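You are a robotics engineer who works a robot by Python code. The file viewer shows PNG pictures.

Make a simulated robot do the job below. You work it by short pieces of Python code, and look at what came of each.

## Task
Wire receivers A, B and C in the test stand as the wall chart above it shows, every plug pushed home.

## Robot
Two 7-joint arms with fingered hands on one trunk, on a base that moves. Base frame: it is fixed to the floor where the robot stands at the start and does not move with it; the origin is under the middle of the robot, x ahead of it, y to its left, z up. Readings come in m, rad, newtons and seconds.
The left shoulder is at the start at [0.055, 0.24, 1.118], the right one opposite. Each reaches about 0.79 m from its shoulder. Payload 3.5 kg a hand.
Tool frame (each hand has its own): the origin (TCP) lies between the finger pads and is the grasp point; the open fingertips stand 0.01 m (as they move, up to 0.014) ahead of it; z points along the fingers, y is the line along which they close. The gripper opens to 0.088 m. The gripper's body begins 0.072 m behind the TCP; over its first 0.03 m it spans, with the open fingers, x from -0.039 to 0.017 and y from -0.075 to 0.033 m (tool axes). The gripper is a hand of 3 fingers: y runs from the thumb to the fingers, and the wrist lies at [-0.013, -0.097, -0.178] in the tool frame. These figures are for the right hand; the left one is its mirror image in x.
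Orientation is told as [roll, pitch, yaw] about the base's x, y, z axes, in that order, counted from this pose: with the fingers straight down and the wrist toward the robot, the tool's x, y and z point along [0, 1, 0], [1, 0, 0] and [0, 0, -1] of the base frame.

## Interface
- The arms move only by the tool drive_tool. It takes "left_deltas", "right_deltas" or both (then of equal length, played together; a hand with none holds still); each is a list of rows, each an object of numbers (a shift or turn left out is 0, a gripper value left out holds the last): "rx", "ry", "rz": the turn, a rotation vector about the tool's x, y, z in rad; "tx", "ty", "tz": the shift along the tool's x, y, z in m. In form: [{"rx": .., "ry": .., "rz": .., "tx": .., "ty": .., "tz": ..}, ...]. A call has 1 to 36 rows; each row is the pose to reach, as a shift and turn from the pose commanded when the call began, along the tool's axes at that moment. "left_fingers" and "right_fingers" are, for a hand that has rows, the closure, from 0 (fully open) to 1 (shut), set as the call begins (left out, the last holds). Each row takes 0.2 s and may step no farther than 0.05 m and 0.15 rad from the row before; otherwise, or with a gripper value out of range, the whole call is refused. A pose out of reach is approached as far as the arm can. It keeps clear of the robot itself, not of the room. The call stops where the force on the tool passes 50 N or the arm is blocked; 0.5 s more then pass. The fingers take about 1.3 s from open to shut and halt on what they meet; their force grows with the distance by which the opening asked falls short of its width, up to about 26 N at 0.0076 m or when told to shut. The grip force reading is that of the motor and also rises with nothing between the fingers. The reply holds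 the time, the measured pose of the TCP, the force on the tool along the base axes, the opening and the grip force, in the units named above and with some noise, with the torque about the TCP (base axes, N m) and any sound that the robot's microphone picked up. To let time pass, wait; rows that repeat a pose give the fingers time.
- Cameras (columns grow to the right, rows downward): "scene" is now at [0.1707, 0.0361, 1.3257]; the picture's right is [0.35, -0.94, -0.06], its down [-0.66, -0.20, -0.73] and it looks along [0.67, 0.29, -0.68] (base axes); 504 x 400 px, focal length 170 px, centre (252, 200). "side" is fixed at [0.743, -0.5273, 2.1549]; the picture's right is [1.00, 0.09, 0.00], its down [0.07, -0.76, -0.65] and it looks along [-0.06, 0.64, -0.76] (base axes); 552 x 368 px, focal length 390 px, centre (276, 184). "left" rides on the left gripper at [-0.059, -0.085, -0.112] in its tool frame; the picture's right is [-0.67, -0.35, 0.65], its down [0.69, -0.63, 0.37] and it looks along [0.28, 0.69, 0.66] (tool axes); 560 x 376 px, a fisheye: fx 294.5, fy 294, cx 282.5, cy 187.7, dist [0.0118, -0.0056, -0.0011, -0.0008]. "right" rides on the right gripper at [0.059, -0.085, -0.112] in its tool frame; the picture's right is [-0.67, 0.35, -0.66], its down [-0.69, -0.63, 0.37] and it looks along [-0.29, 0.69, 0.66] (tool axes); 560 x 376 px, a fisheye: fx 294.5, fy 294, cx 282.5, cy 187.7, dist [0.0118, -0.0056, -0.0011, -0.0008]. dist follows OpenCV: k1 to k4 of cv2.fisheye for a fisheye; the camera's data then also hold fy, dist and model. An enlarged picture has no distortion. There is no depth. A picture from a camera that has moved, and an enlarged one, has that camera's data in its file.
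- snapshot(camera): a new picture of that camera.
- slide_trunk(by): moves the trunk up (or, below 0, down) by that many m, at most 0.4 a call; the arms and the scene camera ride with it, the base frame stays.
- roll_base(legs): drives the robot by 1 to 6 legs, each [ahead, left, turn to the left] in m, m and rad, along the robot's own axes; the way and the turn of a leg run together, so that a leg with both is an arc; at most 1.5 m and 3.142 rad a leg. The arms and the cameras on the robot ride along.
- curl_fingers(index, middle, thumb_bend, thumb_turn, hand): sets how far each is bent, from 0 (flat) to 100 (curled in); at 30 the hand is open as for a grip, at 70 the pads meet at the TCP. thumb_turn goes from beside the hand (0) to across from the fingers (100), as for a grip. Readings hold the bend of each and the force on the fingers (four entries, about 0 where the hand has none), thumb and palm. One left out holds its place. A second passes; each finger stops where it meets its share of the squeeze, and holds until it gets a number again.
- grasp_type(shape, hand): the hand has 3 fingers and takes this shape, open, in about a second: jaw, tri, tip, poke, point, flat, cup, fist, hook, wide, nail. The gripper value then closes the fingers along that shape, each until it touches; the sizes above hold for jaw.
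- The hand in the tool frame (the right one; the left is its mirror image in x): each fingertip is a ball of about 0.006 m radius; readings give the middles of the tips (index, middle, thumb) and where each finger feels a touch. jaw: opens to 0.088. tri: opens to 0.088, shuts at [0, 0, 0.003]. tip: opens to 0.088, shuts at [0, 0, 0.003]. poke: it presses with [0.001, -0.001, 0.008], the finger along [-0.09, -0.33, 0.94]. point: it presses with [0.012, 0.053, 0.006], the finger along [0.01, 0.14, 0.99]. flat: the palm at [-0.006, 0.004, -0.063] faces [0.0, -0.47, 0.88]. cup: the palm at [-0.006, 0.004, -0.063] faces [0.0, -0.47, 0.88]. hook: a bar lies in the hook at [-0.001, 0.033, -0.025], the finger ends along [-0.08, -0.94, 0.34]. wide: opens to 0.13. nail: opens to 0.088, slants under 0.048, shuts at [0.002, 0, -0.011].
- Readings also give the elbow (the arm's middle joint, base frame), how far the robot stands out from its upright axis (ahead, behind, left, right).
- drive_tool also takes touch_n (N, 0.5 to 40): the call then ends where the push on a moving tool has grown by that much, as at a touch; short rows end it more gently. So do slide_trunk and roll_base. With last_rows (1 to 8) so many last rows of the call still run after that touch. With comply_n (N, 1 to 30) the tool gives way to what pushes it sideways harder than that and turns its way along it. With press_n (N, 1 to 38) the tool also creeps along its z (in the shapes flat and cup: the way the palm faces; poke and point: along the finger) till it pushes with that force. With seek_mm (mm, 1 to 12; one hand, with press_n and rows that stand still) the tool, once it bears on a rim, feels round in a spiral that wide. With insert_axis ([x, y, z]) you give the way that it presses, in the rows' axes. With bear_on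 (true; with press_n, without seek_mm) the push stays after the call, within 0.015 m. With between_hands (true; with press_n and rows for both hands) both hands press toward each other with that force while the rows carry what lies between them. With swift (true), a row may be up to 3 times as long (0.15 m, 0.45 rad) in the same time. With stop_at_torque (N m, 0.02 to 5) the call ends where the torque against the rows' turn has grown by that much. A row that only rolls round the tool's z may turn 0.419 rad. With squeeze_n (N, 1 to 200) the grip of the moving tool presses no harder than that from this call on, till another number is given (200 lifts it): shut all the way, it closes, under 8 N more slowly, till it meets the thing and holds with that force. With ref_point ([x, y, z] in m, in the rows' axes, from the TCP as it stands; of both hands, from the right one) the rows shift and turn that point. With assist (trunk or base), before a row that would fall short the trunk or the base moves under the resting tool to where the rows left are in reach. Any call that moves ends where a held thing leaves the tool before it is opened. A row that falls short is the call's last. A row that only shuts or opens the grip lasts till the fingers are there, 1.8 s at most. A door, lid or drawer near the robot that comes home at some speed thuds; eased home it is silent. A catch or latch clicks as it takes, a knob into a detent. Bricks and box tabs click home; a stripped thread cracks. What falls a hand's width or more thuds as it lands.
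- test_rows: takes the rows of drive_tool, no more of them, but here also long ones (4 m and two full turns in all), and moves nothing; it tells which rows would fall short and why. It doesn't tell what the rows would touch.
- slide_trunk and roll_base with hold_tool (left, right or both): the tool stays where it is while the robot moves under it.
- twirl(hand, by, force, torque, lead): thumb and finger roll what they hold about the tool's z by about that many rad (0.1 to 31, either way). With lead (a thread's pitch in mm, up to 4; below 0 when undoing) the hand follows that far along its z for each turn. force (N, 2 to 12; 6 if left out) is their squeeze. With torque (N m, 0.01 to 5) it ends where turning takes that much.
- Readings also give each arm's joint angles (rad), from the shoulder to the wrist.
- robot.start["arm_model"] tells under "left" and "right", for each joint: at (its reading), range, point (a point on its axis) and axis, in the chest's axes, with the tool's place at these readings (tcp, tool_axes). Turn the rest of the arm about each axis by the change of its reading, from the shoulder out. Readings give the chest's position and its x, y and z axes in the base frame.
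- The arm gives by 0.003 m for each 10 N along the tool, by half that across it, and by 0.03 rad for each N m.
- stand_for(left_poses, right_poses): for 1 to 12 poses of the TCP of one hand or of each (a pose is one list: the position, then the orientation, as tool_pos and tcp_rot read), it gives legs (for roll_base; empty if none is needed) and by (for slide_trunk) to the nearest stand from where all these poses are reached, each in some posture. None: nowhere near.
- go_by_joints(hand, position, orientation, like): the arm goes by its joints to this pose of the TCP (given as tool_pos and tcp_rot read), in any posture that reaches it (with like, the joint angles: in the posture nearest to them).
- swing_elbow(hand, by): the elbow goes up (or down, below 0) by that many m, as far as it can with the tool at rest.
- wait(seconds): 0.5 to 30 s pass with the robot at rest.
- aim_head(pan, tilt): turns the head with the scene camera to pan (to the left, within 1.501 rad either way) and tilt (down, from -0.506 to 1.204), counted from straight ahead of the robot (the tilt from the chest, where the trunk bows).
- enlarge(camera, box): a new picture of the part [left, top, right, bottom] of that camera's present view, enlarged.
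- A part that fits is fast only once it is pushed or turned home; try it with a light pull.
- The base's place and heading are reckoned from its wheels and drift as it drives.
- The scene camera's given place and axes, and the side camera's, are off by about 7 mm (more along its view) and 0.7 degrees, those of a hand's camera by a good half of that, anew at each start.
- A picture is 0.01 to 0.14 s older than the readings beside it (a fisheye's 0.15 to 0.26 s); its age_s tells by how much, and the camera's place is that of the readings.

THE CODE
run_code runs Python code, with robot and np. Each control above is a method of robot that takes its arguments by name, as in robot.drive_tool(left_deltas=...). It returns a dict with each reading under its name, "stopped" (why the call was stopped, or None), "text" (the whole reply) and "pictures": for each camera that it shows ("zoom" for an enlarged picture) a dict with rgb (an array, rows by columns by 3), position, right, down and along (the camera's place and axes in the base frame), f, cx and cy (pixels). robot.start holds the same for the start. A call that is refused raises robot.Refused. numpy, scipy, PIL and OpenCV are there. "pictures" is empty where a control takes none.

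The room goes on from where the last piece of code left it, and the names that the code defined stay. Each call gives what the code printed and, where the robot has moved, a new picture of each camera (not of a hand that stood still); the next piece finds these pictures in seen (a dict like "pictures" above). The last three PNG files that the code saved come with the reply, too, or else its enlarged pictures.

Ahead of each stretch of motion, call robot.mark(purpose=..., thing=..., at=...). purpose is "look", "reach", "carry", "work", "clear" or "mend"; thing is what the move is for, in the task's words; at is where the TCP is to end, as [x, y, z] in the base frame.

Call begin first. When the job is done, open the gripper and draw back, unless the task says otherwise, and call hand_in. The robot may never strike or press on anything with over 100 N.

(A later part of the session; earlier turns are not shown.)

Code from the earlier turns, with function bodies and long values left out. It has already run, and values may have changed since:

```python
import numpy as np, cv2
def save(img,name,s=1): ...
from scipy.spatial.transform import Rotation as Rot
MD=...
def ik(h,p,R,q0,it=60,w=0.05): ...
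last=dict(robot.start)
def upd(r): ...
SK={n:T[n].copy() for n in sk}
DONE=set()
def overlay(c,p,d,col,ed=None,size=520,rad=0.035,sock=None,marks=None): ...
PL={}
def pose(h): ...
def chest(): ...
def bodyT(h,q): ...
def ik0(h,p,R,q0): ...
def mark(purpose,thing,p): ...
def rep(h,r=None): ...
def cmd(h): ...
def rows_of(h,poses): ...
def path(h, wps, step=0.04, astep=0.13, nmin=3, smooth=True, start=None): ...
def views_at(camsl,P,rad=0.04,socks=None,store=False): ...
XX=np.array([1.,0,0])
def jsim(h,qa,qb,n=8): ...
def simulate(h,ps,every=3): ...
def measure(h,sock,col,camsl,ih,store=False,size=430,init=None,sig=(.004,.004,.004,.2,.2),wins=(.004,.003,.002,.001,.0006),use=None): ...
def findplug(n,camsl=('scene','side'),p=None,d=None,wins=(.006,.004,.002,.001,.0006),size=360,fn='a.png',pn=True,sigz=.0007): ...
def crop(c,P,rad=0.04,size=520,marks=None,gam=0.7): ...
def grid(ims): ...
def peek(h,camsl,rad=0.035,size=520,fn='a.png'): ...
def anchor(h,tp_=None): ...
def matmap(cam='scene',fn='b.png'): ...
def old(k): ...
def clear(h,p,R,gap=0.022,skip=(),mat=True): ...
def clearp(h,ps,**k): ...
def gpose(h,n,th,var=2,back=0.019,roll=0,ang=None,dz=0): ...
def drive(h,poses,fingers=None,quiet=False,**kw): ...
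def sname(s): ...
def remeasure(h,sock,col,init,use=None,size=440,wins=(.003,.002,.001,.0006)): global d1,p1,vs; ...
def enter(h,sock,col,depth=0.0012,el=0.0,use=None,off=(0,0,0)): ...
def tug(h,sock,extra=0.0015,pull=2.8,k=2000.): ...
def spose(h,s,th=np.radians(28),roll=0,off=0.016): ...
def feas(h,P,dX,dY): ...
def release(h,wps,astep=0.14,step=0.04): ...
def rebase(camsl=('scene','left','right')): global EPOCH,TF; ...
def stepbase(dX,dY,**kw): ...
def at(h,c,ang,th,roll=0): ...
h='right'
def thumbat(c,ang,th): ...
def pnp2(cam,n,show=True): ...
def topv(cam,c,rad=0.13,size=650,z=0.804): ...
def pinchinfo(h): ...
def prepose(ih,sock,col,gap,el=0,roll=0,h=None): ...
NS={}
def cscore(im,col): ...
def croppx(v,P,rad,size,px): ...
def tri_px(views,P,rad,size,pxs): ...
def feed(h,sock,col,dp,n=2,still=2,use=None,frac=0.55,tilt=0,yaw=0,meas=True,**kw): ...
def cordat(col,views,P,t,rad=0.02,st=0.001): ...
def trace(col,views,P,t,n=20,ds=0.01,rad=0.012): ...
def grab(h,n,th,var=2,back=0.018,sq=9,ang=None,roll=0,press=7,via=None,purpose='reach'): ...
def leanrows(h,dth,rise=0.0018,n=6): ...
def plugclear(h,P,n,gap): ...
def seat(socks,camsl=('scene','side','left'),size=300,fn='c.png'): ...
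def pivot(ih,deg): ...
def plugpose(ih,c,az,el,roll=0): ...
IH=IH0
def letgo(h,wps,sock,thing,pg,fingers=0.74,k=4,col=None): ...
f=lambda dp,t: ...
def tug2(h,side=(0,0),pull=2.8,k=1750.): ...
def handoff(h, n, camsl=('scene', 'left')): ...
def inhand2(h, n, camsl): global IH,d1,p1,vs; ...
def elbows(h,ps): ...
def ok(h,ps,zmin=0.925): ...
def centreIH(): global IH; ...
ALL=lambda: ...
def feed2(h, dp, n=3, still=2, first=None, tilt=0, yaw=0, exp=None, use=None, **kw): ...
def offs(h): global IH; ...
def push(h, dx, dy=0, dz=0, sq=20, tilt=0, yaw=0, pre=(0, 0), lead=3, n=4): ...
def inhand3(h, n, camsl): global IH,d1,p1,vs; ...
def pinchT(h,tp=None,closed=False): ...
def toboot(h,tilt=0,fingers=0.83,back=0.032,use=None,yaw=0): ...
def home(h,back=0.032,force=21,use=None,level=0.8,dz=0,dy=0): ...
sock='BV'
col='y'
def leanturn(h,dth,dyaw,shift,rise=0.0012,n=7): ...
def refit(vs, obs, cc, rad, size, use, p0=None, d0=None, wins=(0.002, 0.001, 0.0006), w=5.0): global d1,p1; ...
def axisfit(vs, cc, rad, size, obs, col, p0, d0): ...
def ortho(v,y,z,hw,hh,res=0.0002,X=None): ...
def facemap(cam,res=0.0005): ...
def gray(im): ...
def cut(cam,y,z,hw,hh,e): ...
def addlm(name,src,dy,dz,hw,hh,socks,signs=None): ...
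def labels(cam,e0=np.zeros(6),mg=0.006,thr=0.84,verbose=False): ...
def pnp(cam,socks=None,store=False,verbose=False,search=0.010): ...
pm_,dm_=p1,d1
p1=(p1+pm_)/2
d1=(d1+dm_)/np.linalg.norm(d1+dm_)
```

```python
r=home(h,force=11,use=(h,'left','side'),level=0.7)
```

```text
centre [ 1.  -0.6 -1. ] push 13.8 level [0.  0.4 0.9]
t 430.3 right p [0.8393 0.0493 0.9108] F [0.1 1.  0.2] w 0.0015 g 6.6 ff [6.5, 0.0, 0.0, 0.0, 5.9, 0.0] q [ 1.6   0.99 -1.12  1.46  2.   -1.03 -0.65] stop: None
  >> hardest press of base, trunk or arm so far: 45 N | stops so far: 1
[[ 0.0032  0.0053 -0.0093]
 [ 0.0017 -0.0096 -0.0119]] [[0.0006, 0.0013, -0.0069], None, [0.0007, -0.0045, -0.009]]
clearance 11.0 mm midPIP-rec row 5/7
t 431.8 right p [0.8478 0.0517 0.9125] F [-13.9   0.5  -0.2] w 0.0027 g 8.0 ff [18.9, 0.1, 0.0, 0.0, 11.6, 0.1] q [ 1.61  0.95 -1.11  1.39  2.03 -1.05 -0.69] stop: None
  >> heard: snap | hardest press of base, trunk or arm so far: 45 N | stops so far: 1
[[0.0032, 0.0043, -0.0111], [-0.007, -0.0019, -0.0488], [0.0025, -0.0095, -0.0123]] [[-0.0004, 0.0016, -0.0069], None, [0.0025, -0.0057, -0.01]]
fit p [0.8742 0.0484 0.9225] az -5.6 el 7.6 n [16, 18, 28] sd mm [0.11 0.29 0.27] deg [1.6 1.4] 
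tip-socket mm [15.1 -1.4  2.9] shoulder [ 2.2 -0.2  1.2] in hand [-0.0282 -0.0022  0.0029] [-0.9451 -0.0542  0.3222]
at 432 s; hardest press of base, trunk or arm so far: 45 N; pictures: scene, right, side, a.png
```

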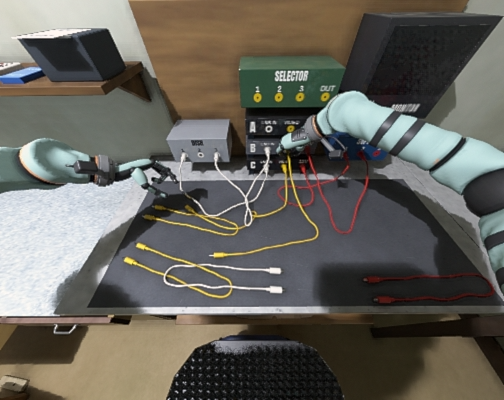

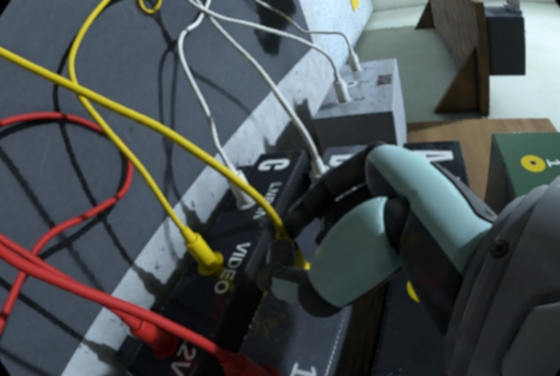

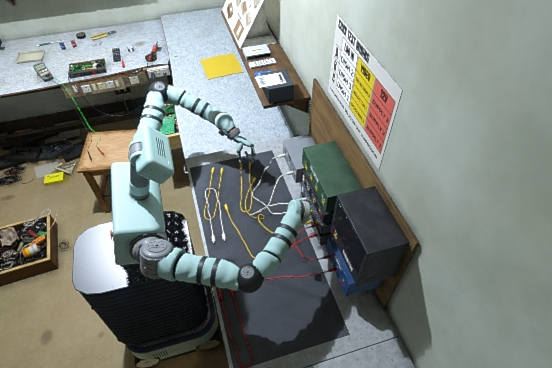

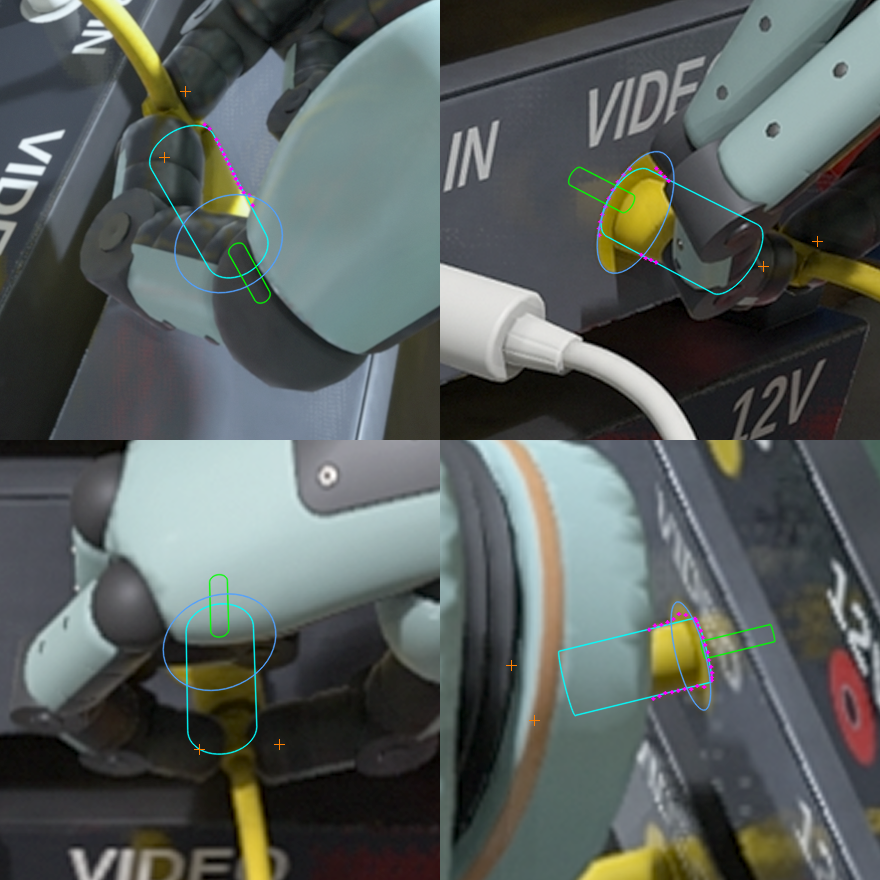

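```python
Ft=tug2(h,(-0.0005,-0.0005),pull=2.5,k=2200);print(Ft);print(last[h+'_fingertips'],last[h+'_touch'])
vv=views_at(['left','side'],SK[sock]-XX*0.008,0.03);save(np.hstack([crop(v,SK[sock]-XX*0.008,0.022,450,gam=0.6) for v in vv]),'a.png')
if Ft[0]>1.0:
    DONE.add('BV')
    park=at(h,[0.69,-0.07,1.0],np.radians(8),np.radians(24))
    ps=release(h,[park]);clearp(h,ps[2:],gap=0.02,skip=(sock,));assert ok(h,ps)
    mark('clear','yellow lead plug in receiver B VIDEO',park[0])
    drive(h,ps,fingers=0.8,squeeze_n=200)
    m=matmap('scene')
```

```text
t 433.3 right p [0.847  0.0491 0.911 ] F [ 2.2 -0.3  2. ] w 0.0015 g 6.5 ff [4.0, 0.0, 0.0, 0.0, 4.0, 0.1] q [ 1.6   0.97 -1.11  1.42  2.02 -1.04 -0.67] stop: None
  >> hardest press of base, trunk or arm so far: 45 N | stops so far: 1
[ 2.1642 -0.2937  2.    ]
[[0.0027, 0.0057, -0.0099], [-0.0064, -0.0021, -0.0469], [0.0017, -0.0089, -0.0117]] [[0.0033, 0.0021, -0.009], None, [0.0025, -0.0054, -0.0097]]
clearance 20.6 mm thDIP-BP row 0/7
Traceback (most recent call last):
  File "code221", line 10, in ok
    zs,e,q=elbows(h,ps);i=zs[:,2].argmin();print('elbow lowest',np.round(zs[i],3),'row',i,'end',np.round(zs[-1],2),'ikerr %.3f'%e)
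           ~~~~~~^^^^^^
  File "code221", line 7, in elbows
    q,e,m=ik0(h,*pq,q);B=bodyT(h,q);zs.append(B[3]);es.append(e)
          ~~~^^^^^^^^^
  File "code22", line 3, in ik0
    pc,Rc=chest();return ik(h,Rc.T@(p-pc),Rc.T@R,q0,it=30,w=0)
          ~~~~~^^
  File "code18", line 9, in chest
    def chest(): return O2T(last['chest position'],ortho(np.array(last['chest axes']).T))
                                                   ~~~~~^^^^^^^^^^^^^^^^^^^^^^^^^^^^^^^^
TypeError: ortho() missing 4 required positional arguments: 'y', 'z', 'hw', and 'hh'
at 433 s; hardest press of base, trunk or arm so far: 45 N; pictures: scene, side, a.png
```

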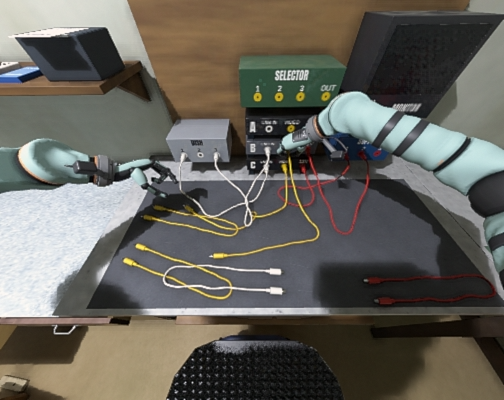

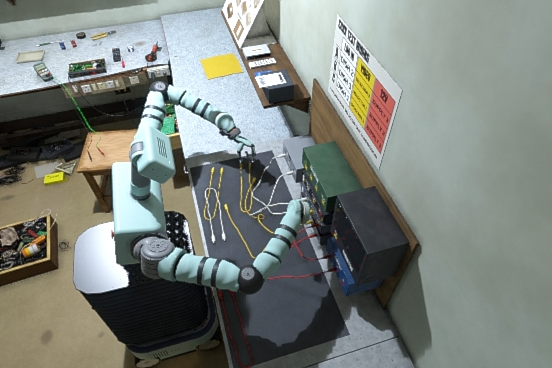

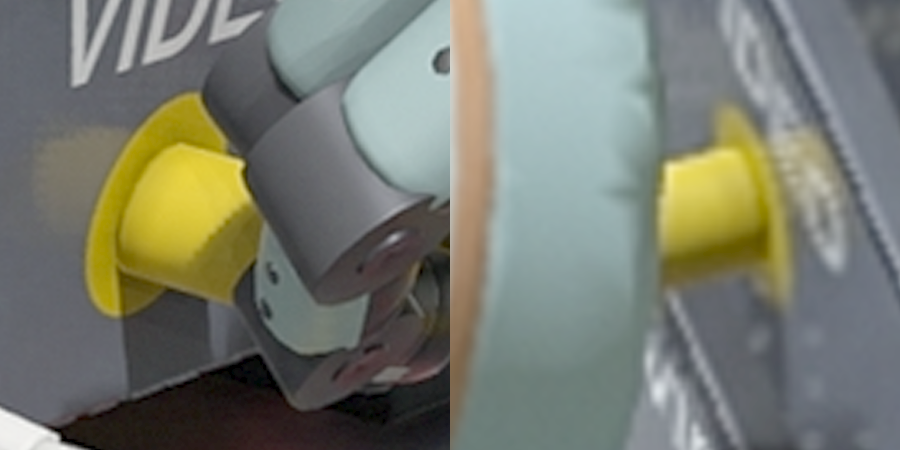

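```python
faceortho=ortho
def ortho(*a,**k):
    if len(a)==1:
        U,_,Vt=np.linalg.svd(a[0]);return U@Vt
    return faceortho(*a,**k)
import types
new={'gray','cut','labels','push','home','offs','RES','XF','LM','PC','NC','ALL','F0','pivot','plugpose','letgo','handoff','elbows','axisfit','refit','es','st','sk','up','mid','hov','park','addlm','facemap','leanturn','toboot','pinchT','tug2','feed2','stands','new'}
def names(co): 
    s=set(co.co_names)
    for c in co.co_consts:
        if isinstance(c,types.CodeType): s|=names(c)
    return s
for k,v in list(globals().items()):
    if isinstance(v,types.FunctionType) and v.__code__.co_filename.startswith('code') and int(v.__code__.co_filename[4:])<178 and names(v.__code__)&new: print(k,names(v.__code__)&new)
ps=release(h,[park]);assert ok(h,ps)
mark('clear','yellow lead plug in receiver B VIDEO',park[0])
drive(h,ps,fingers=0.8,squeeze_n=200)
m=matmap('scene')
```

```text
pickat {'mid'}
elbow lowest [ 0.553 -0.227  1.054] row 0 end [ 0.42 -0.34  1.11] ikerr 0.000
t 436.2 right p [ 0.6963 -0.0672  0.9888] F [0.3 0.1 0.6] w 0.0188 g 0.1 ff [0.0, 0.1, 0.0, 0.0, 0.0, 0.0] q [ 1.51  1.58 -0.95  1.92  2.53 -1.23 -0.86] stop: None
  >> hardest press of base, trunk or arm so far: 45 N | stops so far: 1
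at 436 s; hardest press of base, trunk or arm so far: 45 N; pictures: scene, right, side, b.png
```

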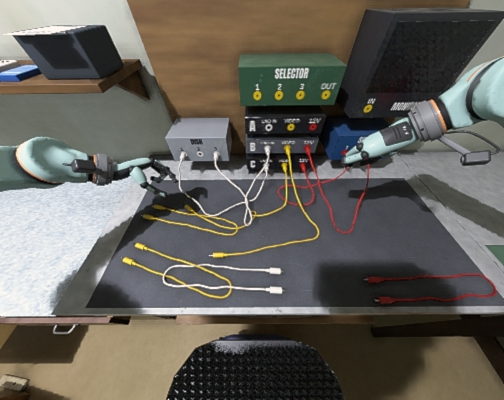

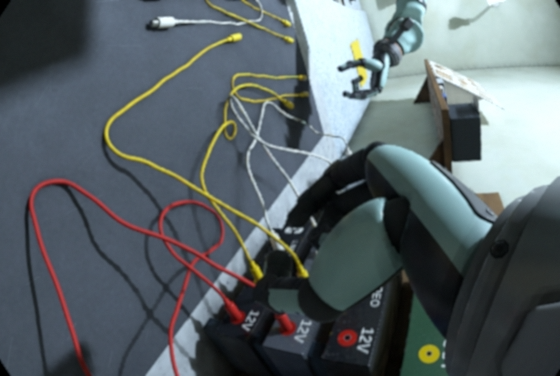

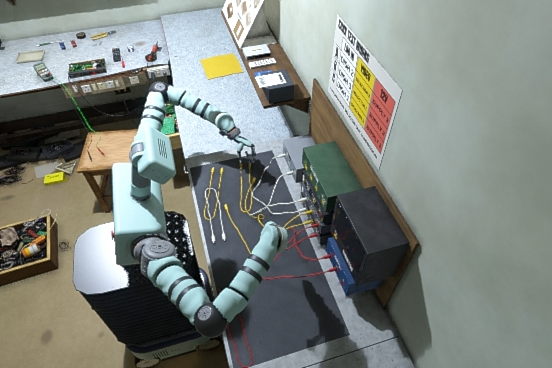

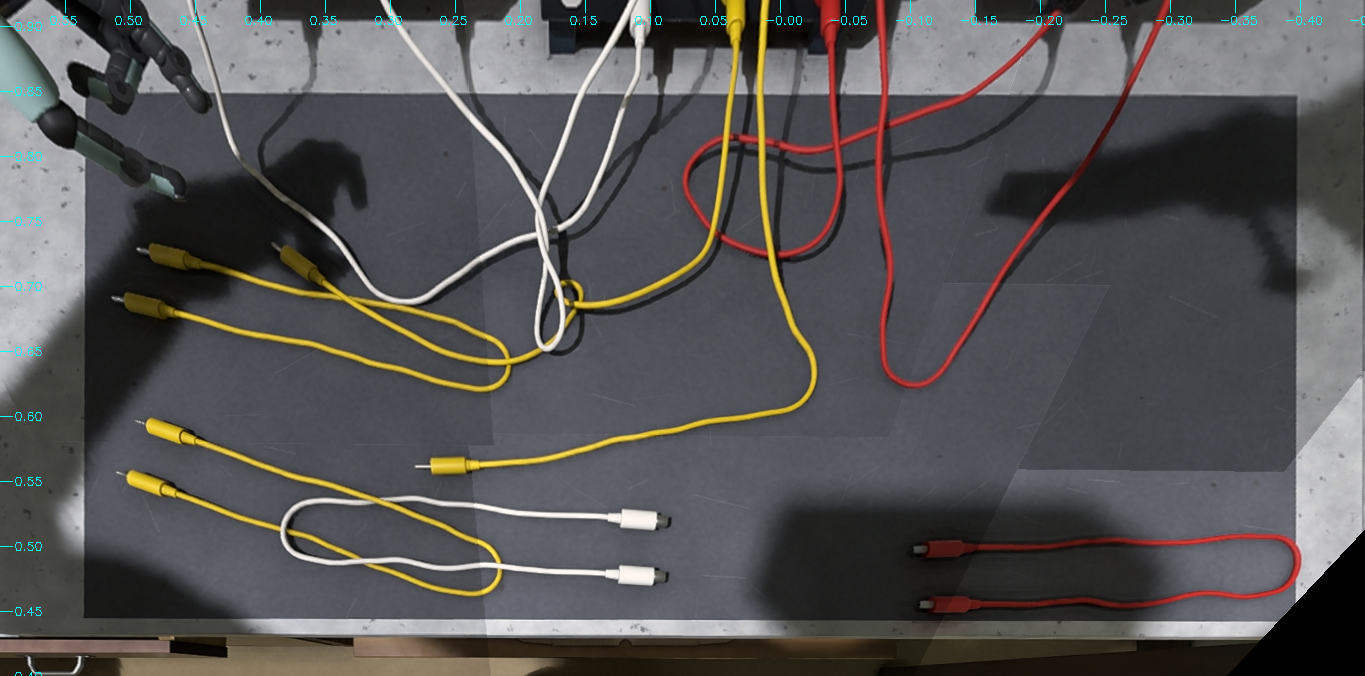

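```python
h='left';n_='w1b';sock='D2';col='w'
findplug('w1a',('scene','side'),fn=None);findplug(n_,('scene','side'))
TH=np.radians(36)
pg,Rg=gpose(h,n_,TH,2,0.0185);hov=(pg+[0,0,0.07],Rg)
print([plugclear(h,(pg,Rg),'w1a',g) for g in(0.0194,0.0215)])
pc,Rc=chest();print(np.round(MD[h]['rg'],2).T)
def chain(h,q,P0,wps):
    out=[];mm=9
    for P in path(h,wps,start=P0):
        q,e,m=ik0(h,*P,q);mm=min(mm,m);out.append((q,e,bodyT(h,q)[3]))
    return out,mm
D2p=spose(h,'D2',np.radians(28),roll=np.radians(-12),off=0.04)
midp=at(h,[0.66,0.25,0.93],np.radians(-45),TH+0.15)
for q0 in([1.0,0.8,-0.8,1.7,1.4,-1.2,-0.4],[1.3,0.6,-0.9,1.9,2.4,-1.8,-1.4],[1.6,0.6,-1.3,1.9,2.6,-1.4,-1.8],[1.9,0.7,-1.6,1.9,2.8,-1.2,-2.0]):
    q,e,m=ik(h,Rc.T@(hov[0]-pc),Rc.T@hov[1],q0,it=40,w=0)
    o,mm=chain(h,q,hov,[(pg,Rg),hov,midp,D2p]);print(np.round(q,2),round(e,4),round(m,2),'elbow',np.round(bodyT(h,q)[3],2),'min z %.3f'%min(a[2][2] for a in o),'maxerr %.4f'%max(a[1] for a in o),'margin %.2f'%mm,'end',np.round(o[-1][0],2))
print(last['left_joint angles'])
```

```text
fit p [0.4762 0.0983 0.8087] az -93.5 el -0.0 n [58, 48] sd mm [0.1  0.1  0.28] deg [0.4 0.5] 
fit p [0.5186 0.0965 0.8087] az -94.4 el -0.1 n [58, 48] sd mm [0.1  0.1  0.25] deg [0.4 0.5] 
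[(np.float64(0.4), 'idxPIP', 32, 13), (np.float64(0.3), 'idxPIP', 32, 13)]
[[-1.15 -0.4  -2.57  0.03 -2.86 -2.86 -3.  ]
 [ 2.97  2.57  2.57  2.51  2.86  2.86  3.  ]]
[ 1.36  0.59 -0.94  1.91  2.54 -1.68 -1.4 ] 0.0 0.32 elbow [0.57 0.47 0.95] min z 0.917 maxerr 0.0000 margin 0.34 end [ 1.2   1.02 -0.65  1.44  2.13 -1.13 -0.94]
[ 1.32  0.56 -0.89  1.91  2.53 -1.75 -1.35] 0.0 0.33 elbow [0.57 0.46 0.93] min z 0.902 maxerr 0.0000 margin 0.35 end [ 1.15  0.96 -0.53  1.44  2.07 -1.22 -0.9 ]
[ 1.63  0.73 -1.26  1.92  2.66 -1.35 -1.71] 0.0 0.21 elbow [0.58 0.48 1.03] min z 0.996 maxerr 0.0000 margin 0.22 end [ 1.53  1.2  -1.24  1.45  2.51 -0.79 -1.25]
[ 1.88  0.77 -1.56  1.92  2.84 -1.14 -1.99] 0.0 0.02 elbow [0.59 0.47 1.1 ] min z 1.064 maxerr 0.0000 margin 0.00 end [ 1.79  1.22 -1.66  1.45  2.86 -0.66 -1.54]
[2.145, 1.695, -2.075, 2.021, -0.681, 0.457, 3.026]
at 436 s; hardest press of base, trunk or arm so far: 45 N; pictures: a.png
```

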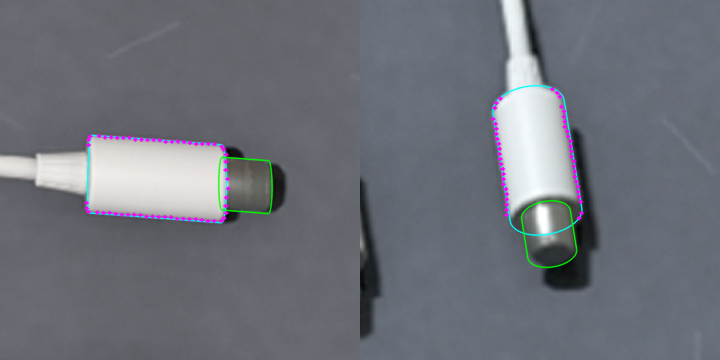

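```python
for th in(28,31,34):
    print(th,[plugclear(h,gpose(h,n_,np.radians(th),2,0.0185,0,np.radians(a)),'w1a',0.0194) for a in(-100,-94,-88)])
TH=np.radians(31)
pg,Rg=gpose(h,n_,TH,2,0.0185);hov=(pg+[0,0,0.07],Rg)
P0=cmd(h);print(P0,pose(h)[0],np.degrees(Rot.from_matrix(P0[1].T@Rg).magnitude()))
ps=path(h,[hov],astep=0.14);print(len(ps));simulate(h,ps);print(robot.test_rows(left_deltas=rows_of(h,ps[:36]))['text'][:400])
for q0 in([1.63,0.73,-1.26,1.92,-0.48,1.35,1.43],):
    q,e,m=ik(h,Rc.T@(hov[0]-pc),Rc.T@hov[1],q0,it=60,w=0)
    o,mm=chain(h,q,hov,[(pg,Rg),hov,midp,D2p]);print(np.round(q,2),round(e,4),round(m,2),'elbow',np.round(bodyT(h,q)[3],2),'min z %.3f'%min(a[2][2] for a in o),'maxerr %.4f'%max(a[1] for a in o),'margin %.2f'%mm,'end',np.round(o[-1][0],2))
    print(np.round(bodyT(h,o[-1][0]),3))
qb,e,m=ik(h,Rc.T@(hov[0]-pc),Rc.T@hov[1],[1.63,0.73,-1.26,1.92,2.66,-1.35,-1.71],it=40,w=0);o,mm=chain(h,qb,hov,[midp,D2p]);print(np.round(bodyT(h,o[-1][0]),3))
_=jsim(h,np.array(last['left_joint angles']),qb)
```

```text
28 [(np.float64(2.9), 'idxPIP', 34, 14), (np.float64(-0.1), 'idxPIP', 30, 14), (np.float64(-1.4), 'idxPIP', 26, 14)]
31 [(np.float64(3.2), 'idxPIP', 35, 14), (np.float64(-0.1), 'idxPIP', 31, 14), (np.float64(-1.9), 'idxPIP', 26, 14)]
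34 [(np.float64(3.4), 'idxDIP', 26, 17), (np.float64(0.0), 'idxPIP', 32, 13), (np.float64(-2.3), 'idxPIP', 27, 13)]
(array([0.6927, 0.3756, 0.9302]), array([[ 0.1959,  0.9656, -0.1713],
       [ 0.7141, -0.2601, -0.6499],
       [-0.6721,  0.005 , -0.7405]])) [0.6935 0.3753 0.9305] 171.26008770786927
23
    [0.689 0.37  0.929] [ 2.07  1.69 -2.01  2.02 -0.59  0.46  2.88] 0.0 [0.4  0.66 1.15]
    [0.666 0.334 0.921] [ 1.78  1.64 -1.74  2.03 -0.3   0.54  2.22] 0.0 [0.42 0.66 1.13]
    [0.642 0.297 0.912] [ 1.63  1.54 -1.58  2.01 -0.24  0.69  1.75] 0.0 [0.44 0.65 1.11]
    [0.618 0.26  0.903] [ 1.58  1.4  -1.5   1.97 -0.34  0.85  1.43] 0.0 [0.47 0.64 1.09]
    [0.594 0.223 0.895] [ 1.6   1.25 -1.47  1.94 -0.5   0.99  1.18] 0.0 [0.51 0.61 1.07]
    [0.57  0.186 0.886] [ 1.65  1.09 -1.46  1.92 -0.67  1.1   0.98] 0.0 [0.54 0.57 1.07]
    [0.546 0.15  0.878] [ 1.74  0.92 -1.48  1.9  -0.84  1.18  0.8 ] 0.0 [0.57 0.52 1.07]
    [0.523 0.114 0.869] [ 1.84  0.76 -1.5   1.9  -1.    1.23  0.65] 0.0 [0.59 0.47 1.09]
    [0.519 0.108 0.868] [ 1.86  0.73 -1.51  1.9  -1.03  1.23  0.63] 0.0 [0.59 0.46 1.09]
min margin 0.12
every row is in reach
left fingertips at the last pose, as now bent (base frame): [[0.414, 0.302, 0.864], [0.434, 0.326, 0.905], [0.46, 0.318, 0.864]]
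[ 1.68  0.7  -1.29  1.89 -1.27  1.4   0.72] 0.0 0.62 elbow [0.59 0.47 1.04] min z 1.012 maxerr 0.0000 margin 0.48 end [ 1.46  1.18 -1.14  1.45 -1.15  0.84  1.52]
[[0.27  0.332 1.04 ]
 [0.294 0.394 1.051]
 [0.354 0.462 1.05 ]
 [0.514 0.602 1.046]
 [0.606 0.574 1.042]
 [0.766 0.465 1.032]
 [0.787 0.424 1.001]]
[[0.27  0.332 1.04 ]
 [0.295 0.394 1.052]
 [0.354 0.461 1.056]
 [0.515 0.601 1.061]
 [0.606 0.573 1.053]
 [0.766 0.465 1.032]
 [0.787 0.424 1.001]]
   [0.691 0.374 0.933] wrist [0.63 0.52 1.06] elbow [0.4  0.66 1.16]
   [0.727 0.327 0.953] wrist [0.65 0.48 1.06] elbow [0.43 0.64 1.16]
   [0.761 0.291 0.957] wrist [0.66 0.44 1.05] elbow [0.47 0.62 1.15]
   [0.782 0.265 0.94 ] wrist [0.67 0.39 1.05] elbow [0.5  0.6  1.14]
   [0.778 0.242 0.907] wrist [0.67 0.35 1.04] elbow [0.52 0.58 1.13]
   [0.745 0.216 0.871] wrist [0.66 0.3  1.04] elbow [0.55 0.55 1.11]
   [0.686 0.183 0.845] wrist [0.65 0.26 1.03] elbow [0.57 0.52 1.09]
   [0.608 0.144 0.841] wrist [0.64 0.22 1.03] elbow [0.58 0.5  1.07]
   [0.519 0.108 0.868] wrist [0.62 0.18 1.03] elbow [0.59 0.47 1.04]
at 436 s; hardest press of base, trunk or arm so far: 45 N; pictures: scene, side
```

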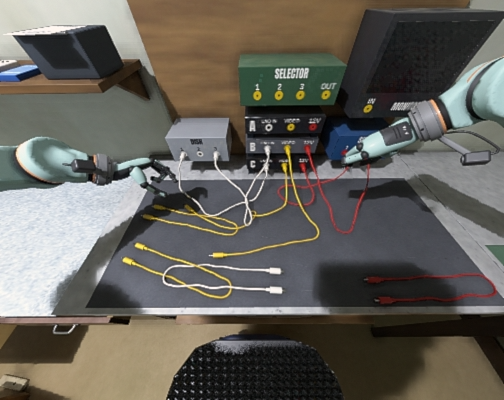

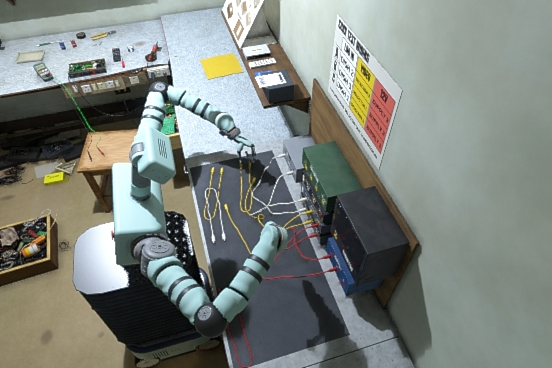

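```python
TH=np.radians(33);ang=np.radians(-99)
pg,Rg=gpose(h,n_,TH,2,0.0185,0,ang);hov=(pg+[0,0,0.02],Rg)
mark('reach','white lead plug',pg)
c0=cmd(h)
r=upd(robot.grasp_type(shape='nail',hand='left'));rep(h)
ps=path(h,[(pg+[0.01,0.015,0.075],Rg),hov],astep=0.145)+[hov]*2;print(len(ps));assert ok(h,ps)
r=drive(h,ps,fingers=0.78);print(last[h+'_elbow'],last[h+'_fingertips'])
e,im=handoff(h,n_,('scene','side','right'));save(im,'b.png')
peek(h,[h,'scene','side'],rad=0.045)
```

```text
t 437.1 left p [0.6934 0.3753 0.9305] F [0.  0.8 1.2] w 0.078 g 0.0 ff [0.0, 0.0, 0.1, 0.0, 0.0, 0.0] q [ 2.14  1.7  -2.08  2.02 -0.68  0.46  3.03] stop: None
26
elbow lowest [0.592 0.452 1.053] row 23 end [0.59 0.45 1.05] ikerr 0.000
t 444.2 left p [0.5179 0.1063 0.8169] F [ 0.1  0.6 -0.1] w 0.02 g 0.0 ff [0.1, 0.0, 0.0, 0.0, 0.1, 0.0] q [ 1.74  0.66 -1.53  1.84 -1.12  1.25  0.51] stop: None
  >> hardest press of base, trunk or arm so far: 45 N | stops so far: 1
[0.3599, 0.6561, 1.0501] [[-0.0015, 0.0166, -0.0111], [0.0073, -0.0026, -0.0401], [-0.0017, -0.0168, -0.0122]]
fit p [0.5188 0.0965 0.8081] az -94.2 el 0.2 n [34, 50, 44] sd mm [0.08 0.11 0.17] deg [0.3 0.5] 
fit p [0.5171 0.0952 0.8083] az -93.9 el 0.1 n [44] sd mm [0.17 0.27 0.01] deg [0.8 0.5] 
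true-reading mm [ 1.7  1.3 -0.2] deg -0.2 reading-cmd [-0.6 -1.6 -1.5]
at 444 s; hardest press of base, trunk or arm so far: 45 N; pictures: scene, left, side, b.png, a.png
```

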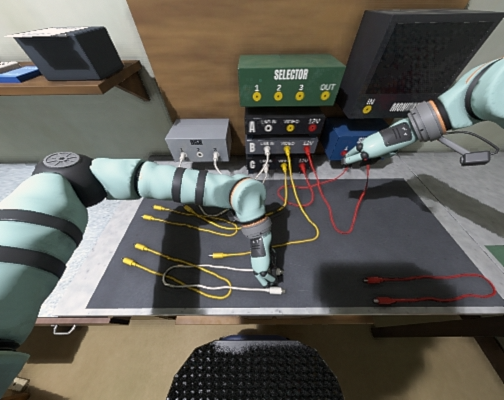

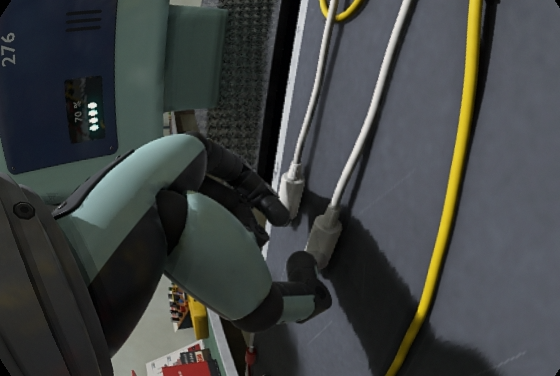

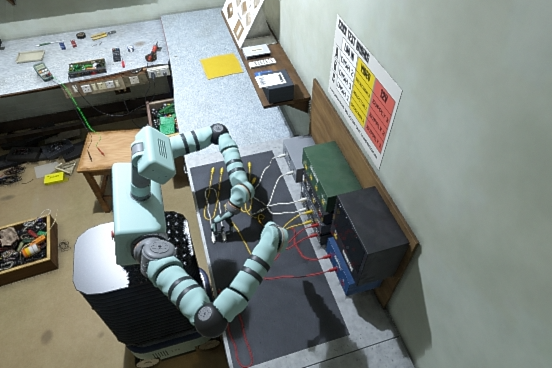

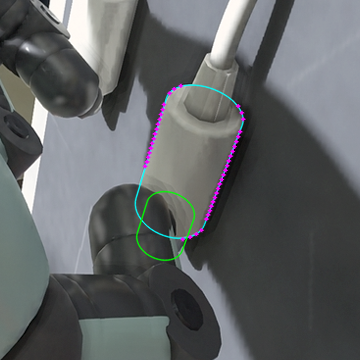

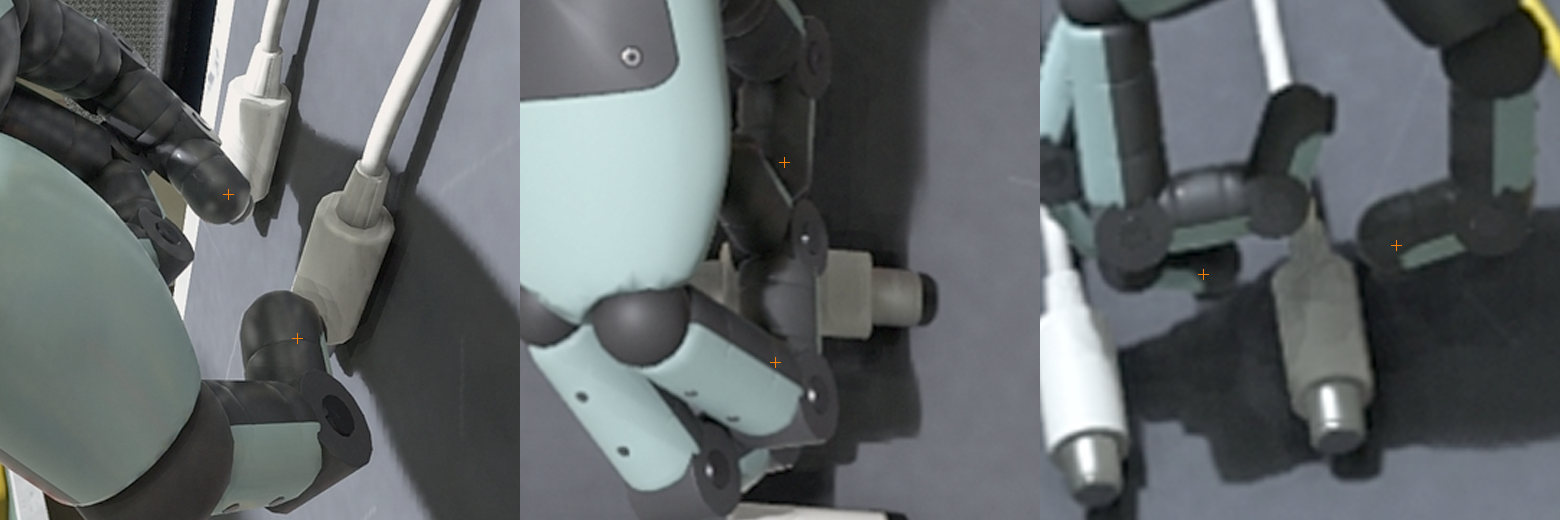

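```python
pm,Rm=pose(h);anchor(h,(pm+e+[0,0,0.0007],Rm))
sep=grab(h,n_,TH,back=0.0185,ang=ang,sq=6,press=3)
inhand3(h,n_,['scene','side','right']);pinchinfo(h)
```

```text
elbow lowest [0.592 0.45  1.038] row 3 end [0.59 0.45 1.04] ikerr 0.000
  >> hardest press of base, trunk or arm so far: 45 N | stops so far: 1
t 445.4 left p [0.518  0.1076 0.7987] F [0.7 0.1 1.7] w 0.02 g 0.1 ff [1.0, 0.0, 0.1, 0.0, 0.7, 0.1] q [ 1.71  0.65 -1.55  1.82 -1.14  1.23  0.5 ] stop: None
t 447.3 left p [0.5184 0.1089 0.7987] F [-0.7 -1.2  3.5] w 0.0114 g 6.5 ff [6.6, 0.0, 0.1, 0.1, 4.3, 0.1] q [ 1.71  0.65 -1.55  1.82 -1.14  1.23  0.5 ] stop: None
  >> hardest press of base, trunk or arm so far: 45 N | stops so far: 1
[[-0.003   0.0107 -0.0114]
 [-0.0023 -0.0117 -0.0119]] [[-0.0041, 0.0061, -0.0094], None, [-0.0019, -0.0081, -0.011]]
tip separation 22.4
fit p [0.5172 0.0976 0.8081] az -96.6 el 0.8 n [37, 49, 43] sd mm [0.09 0.12 0.22] deg [0.4 0.9] 
fit p [0.5167 0.0956 0.8097] az -97.7 el -0.1 n [40] sd mm [0.63 0.65 0.31] deg [1.1 0.8] 
IH (array([ 0.0172, -0.0003, -0.002 ]), array([ 0.8394, -0.0199,  0.5432]))
pinch 21.9 mm behind shoulder; axis-pinch [ 1.5  0.7 -2.3] theta 32.9 yaw -1.1
at 447 s; hardest press of base, trunk or arm so far: 45 N; pictures: scene, left, side, a.png
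```

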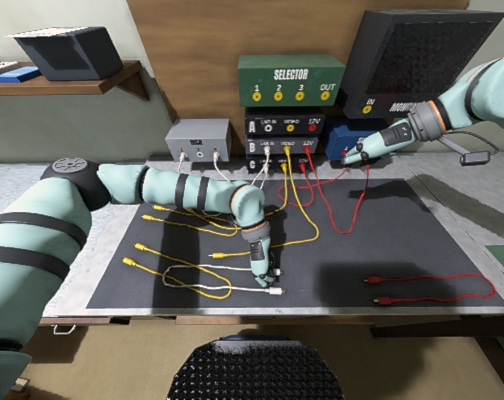

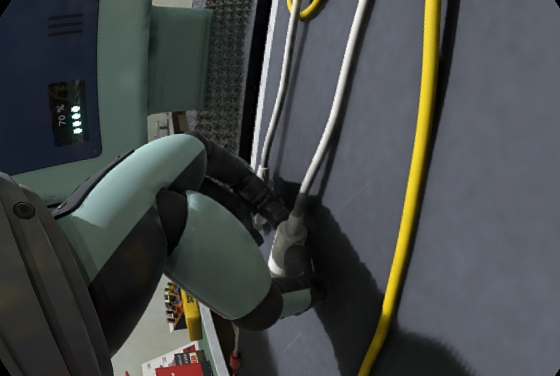

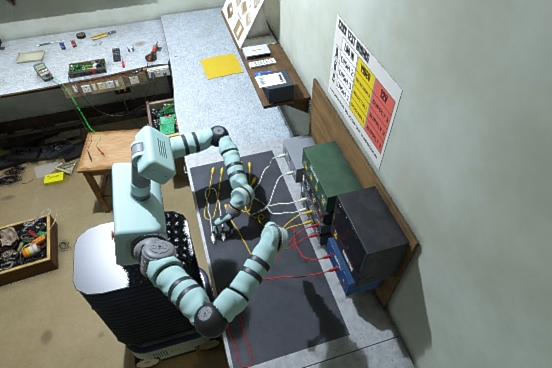

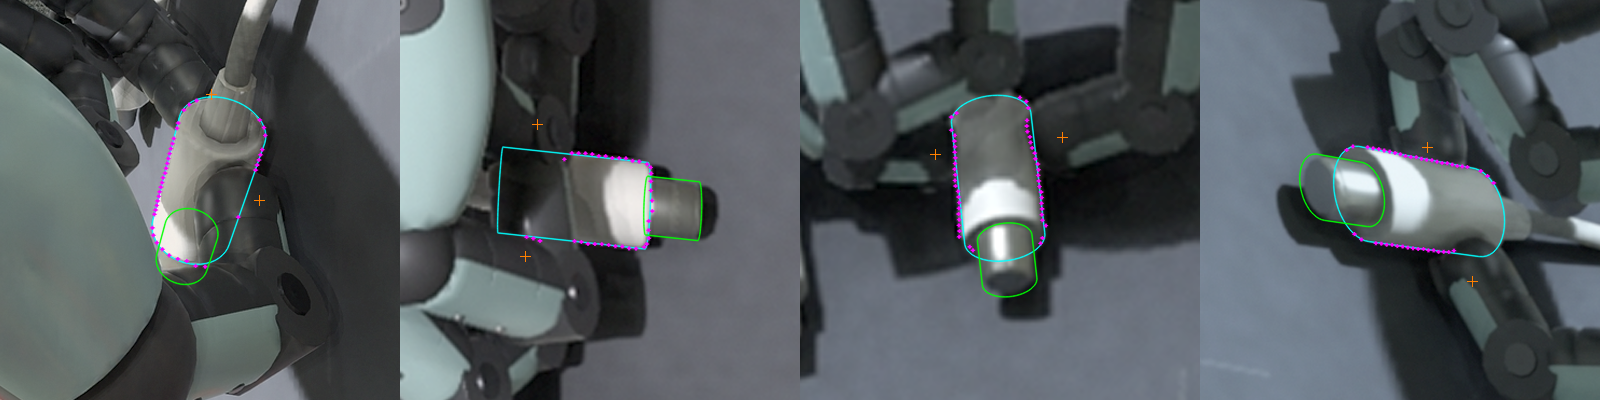

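```python
mark('carry','white lead plug to DISH 2',spose(h,sock)[0])
p,R=cmd(h)
r=drive(h,[(p+np.array([0,0,0.011])*s,R) for s in(0.25,0.65,1,1)],fingers=1.0,squeeze_n=11);print(last[h+'_fingertips'],last[h+'_touch'])
pt,Rt=pose(h);PL[n_]=(pt+Rt@IH[0],Rt@IH[1]);inhand3(h,n_,['scene','side','right']);pinchinfo(h)
for roll in (0,-6,-12,-18):
    P=prepose(pivot(IH,3),sock,col,-0.005,roll=roll);print(roll,clear(h,*P,gap=0.011),clear(h,P[0]-XX*0.006,P[1],gap=0.018))
```

```text
t 448.2 left p [0.5177 0.1086 0.8085] F [-0.2  0.8  0.1] w 0.0092 g 4.8 ff [3.9, 0.1, 0.1, 0.0, 3.9, 0.0] q [ 1.72  0.66 -1.54  1.83 -1.14  1.24  0.51] stop: None
  >> hardest press of base, trunk or arm so far: 45 N | stops so far: 1
[[-0.0022, 0.0098, -0.0102], [0.0072, -0.0023, -0.0477], [-0.0023, -0.0117, -0.0119]] [[-0.0014, 0.0057, -0.0102], None, [-0.0022, -0.0073, -0.0112]]
fit p [0.5173 0.0963 0.8158] az -94.5 el 3.2 n [41, 48, 39] sd mm [0.1  0.15 0.25] deg [0.5 1.4] 
fit p [0.5179 0.0962 0.8162] az -94.1 el 3.0 n [7] sd mm [0.79 0.97 0.6 ] deg [1.5 1.7] 
IH (array([ 0.0144, -0.0021,  0.0002]), array([ 0.865 , -0.0828,  0.4949]))
pinch 20.1 mm behind shoulder; axis-pinch [-0.7  0.5  1.3] theta 29.7 yaw -4.7
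0 (np.float64(0.008244765225001643), 'idxPIP', 'D3') (np.float64(0.006439693029071726), 'idxPIP', 'D3')
-6 (np.float64(0.01070853524843047), 'thIP', 'D1') (np.float64(0.008491419206962869), 'thIP', 'D1')
-12 (np.float64(0.007011492730270548), 'thIP', 'D1') (np.float64(0.004505678706118597), 'thIP', 'D1')
-18 (np.float64(0.0037782438462393205), 'thIP', 'D1') (np.float64(0.0010295819188818698), 'thIP', 'D1')
at 448 s; hardest press of base, trunk or arm so far: 45 N; pictures: scene, left, side, a.png
```

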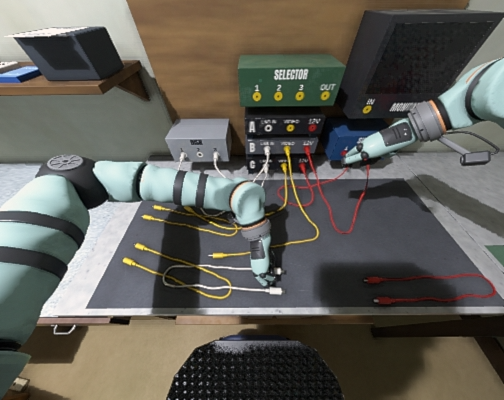

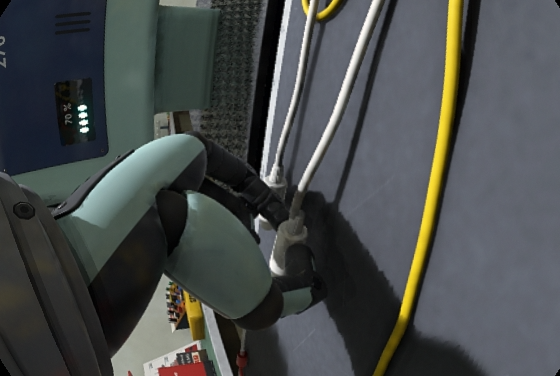

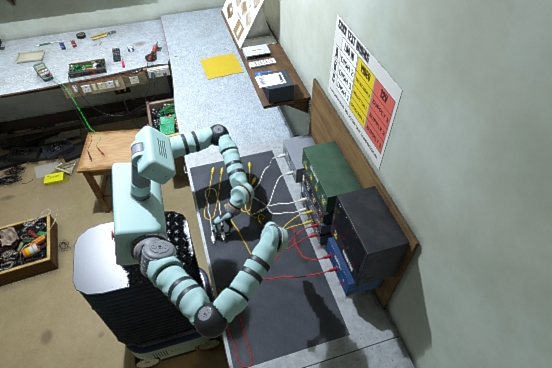

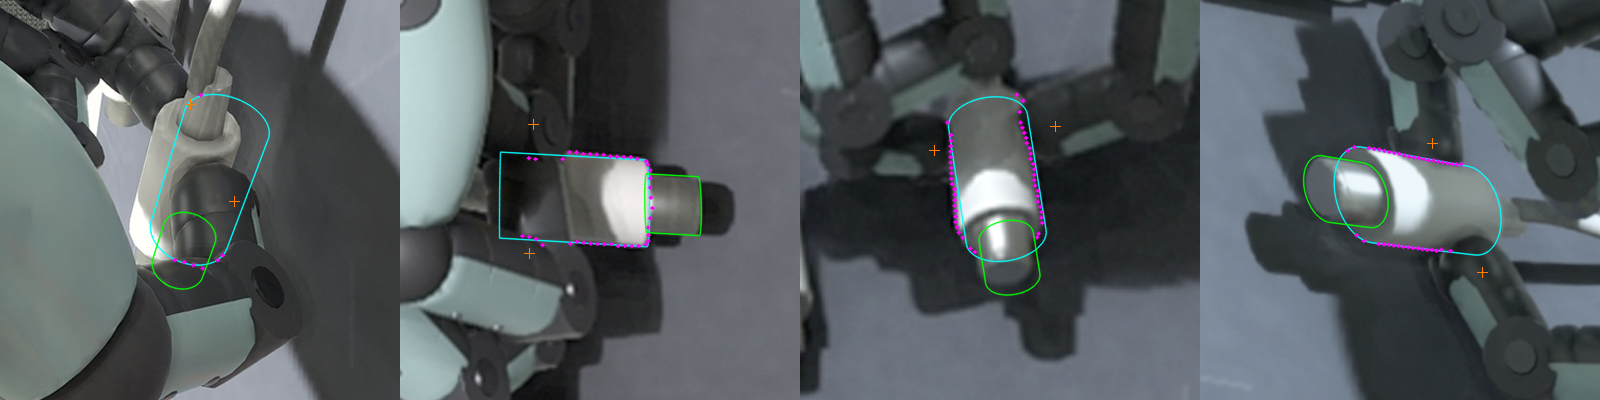

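```python
IH=(np.array([0.0172,-0.0003,-0.002]),np.array([0.85,-0.04,0.525]));pt,Rt=pose(h);PL[n_]=(pt+Rt@IH[0],Rt@IH[1]/np.linalg.norm(IH[1]));inhand2(h,n_,[]);pinchinfo(h)
import shutil;shutil.copy('a.png','b.png')
IHe=pivot(IH,3)
pre=prepose(IHe,sock,col,0.012,el=4,roll=-5)
w1=plugpose(IH,[0.53,0.10,0.86],-90,10)
w2=plugpose(IHe,[0.63,0.20,0.94],-50,16)
w3=plugpose(IHe,[0.74,0.32,0.94],-10,14,-3)
w4=plugpose(IHe,[0.805,0.3386,0.912],0,8,-5)
ps=path(h,[w1,w2,w3,w4,pre],step=0.038);ps+=[ps[-1]]*2;print(len(ps));clearp(h,ps[2:],gap=0.011);assert ok(h,ps)
r=drive(h,ps,fingers=1.0,squeeze_n=14)
print(last[h+'_fingertips'],last[h+'_touch'],last[h+'_elbow'])
p1,d1,vs=measure(h,sock,col,ALL(),IHe,use=(h,'scene','side'));print(NS)
```

```text
fit p [0.5149 0.095  0.819 ] az -98.2 el -0.4 n [28] sd mm [0.77 0.96 0.39] deg [1.6 1.2] 
IH (array([ 0.0173,  0.0006, -0.0013]), array([ 0.8371, -0.0097,  0.547 ]))
pinch 21.7 mm behind shoulder; axis-pinch [ 1.4  1.7 -2.1] theta 33.2 yaw -0.6
19
clearance 9.6 mm idxPIP-D3 row 14/17
elbow lowest [0.581 0.49  1.041] row 1 end [0.51 0.6  1.09] ikerr 0.000
t 452.4 left p [0.8351 0.3362 0.8863] F [-0.3 -0.1 -0.3] w 0.0085 g 6.2 ff [6.3, 0.0, 0.0, 0.0, 6.4, 0.0] q [ 1.66  1.24 -1.46  1.57 -1.08  0.6   1.55] stop: None
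  >> hardest press of base, trunk or arm so far: 45 N | stops so far: 1
[[-0.0026, 0.0101, -0.0094], [0.007, -0.0019, -0.0503], [-0.0023, -0.0117, -0.0119]] [[-0.0024, 0.006, -0.0097], None, [-0.0016, -0.0074, -0.0115]] [0.2262, 0.7648, 1.0913]
fit p [0.8478 0.3369 0.8974] az -6.7 el 5.5 n [18, 35, 11] sd mm [0.18 0.2  0.22] deg [0.6 0.6] 
tip-socket mm [-15.3  -2.7  -3.1] shoulder [-24.2  -1.7  -4. ] in hand [ 0.0167  0.     -0.002 ] [0.8681 0.1016 0.4858]
{'right': 5, 'left': 5, 'scene': 26, 'side': 13}
at 452 s; hardest press of base, trunk or arm so far: 45 N; pictures: scene, left, side, b.png, a.png
```

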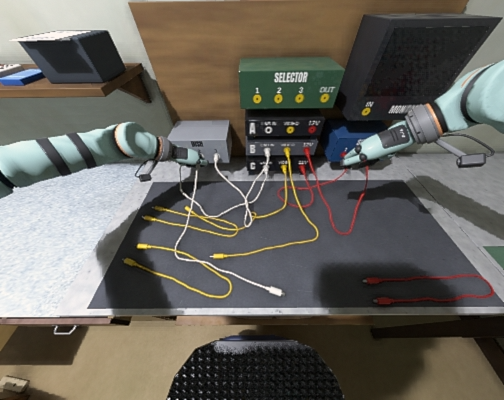

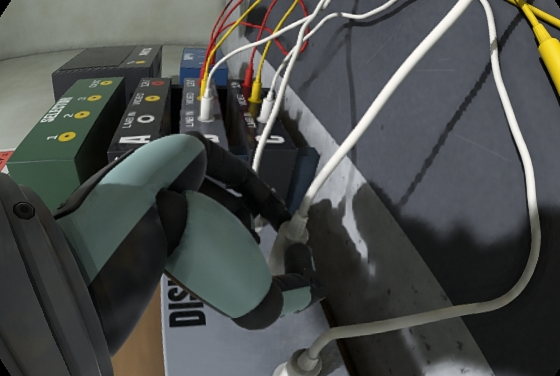

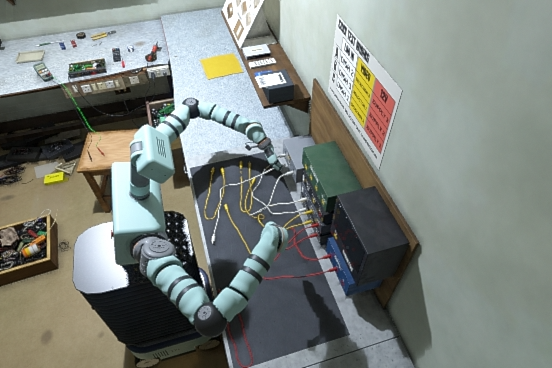

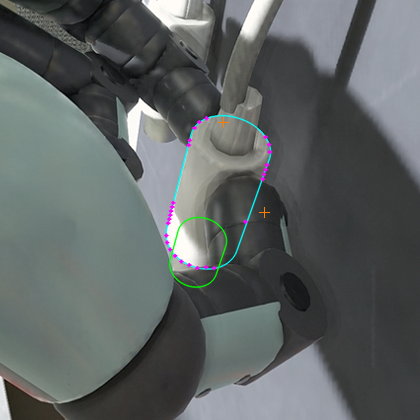

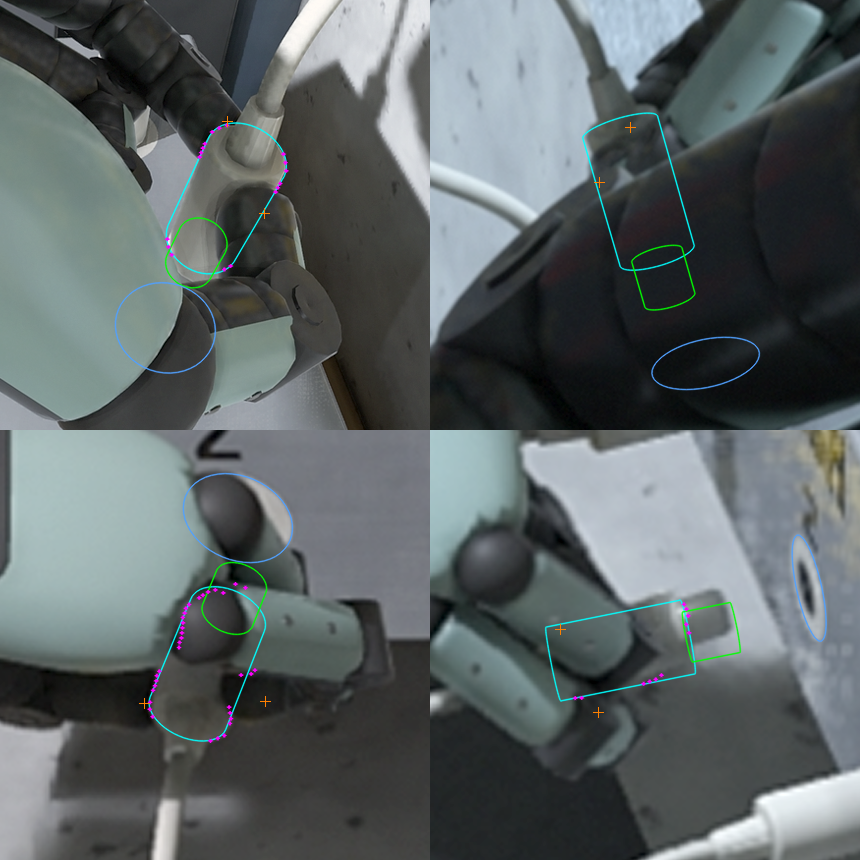

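```python
def plain(cc,rad=0.03,size=600,camsl=None,gam=0.6):
    global vs,PLN
    vs=views_at(camsl or ALL(),cc,rad=rad*1.4);PLN=(np.array(cc),rad,size);save(grid([crop(v,np.array(cc),rad,size,gam=gam) for v in vs]),'a.png');print([v['cam'] for v in vs])
def byeye(obs):
    # obs in the pixels of the whole 2 x 2 sheet
    global p1,d1
    cc,rad,size=PLN;o=[((x//size)+2*(y//size) if len(vs)==4 else x//size,k,(x%size,y%size)) for k,(x,y) in obs]
    p1,d1=axisfit(vs,cc,rad,size,o,col,p1,d1)
    save(grid([overlay(v,p1,d1,col,None,size=430,rad=0.04,sock=sock) for v in vs]),'a.png')
plain(p1-d1*0.012)
```

```text
['left', 'right', 'scene', 'side']
at 452 s; hardest press of base, trunk or arm so far: 45 N; pictures: a.png
```

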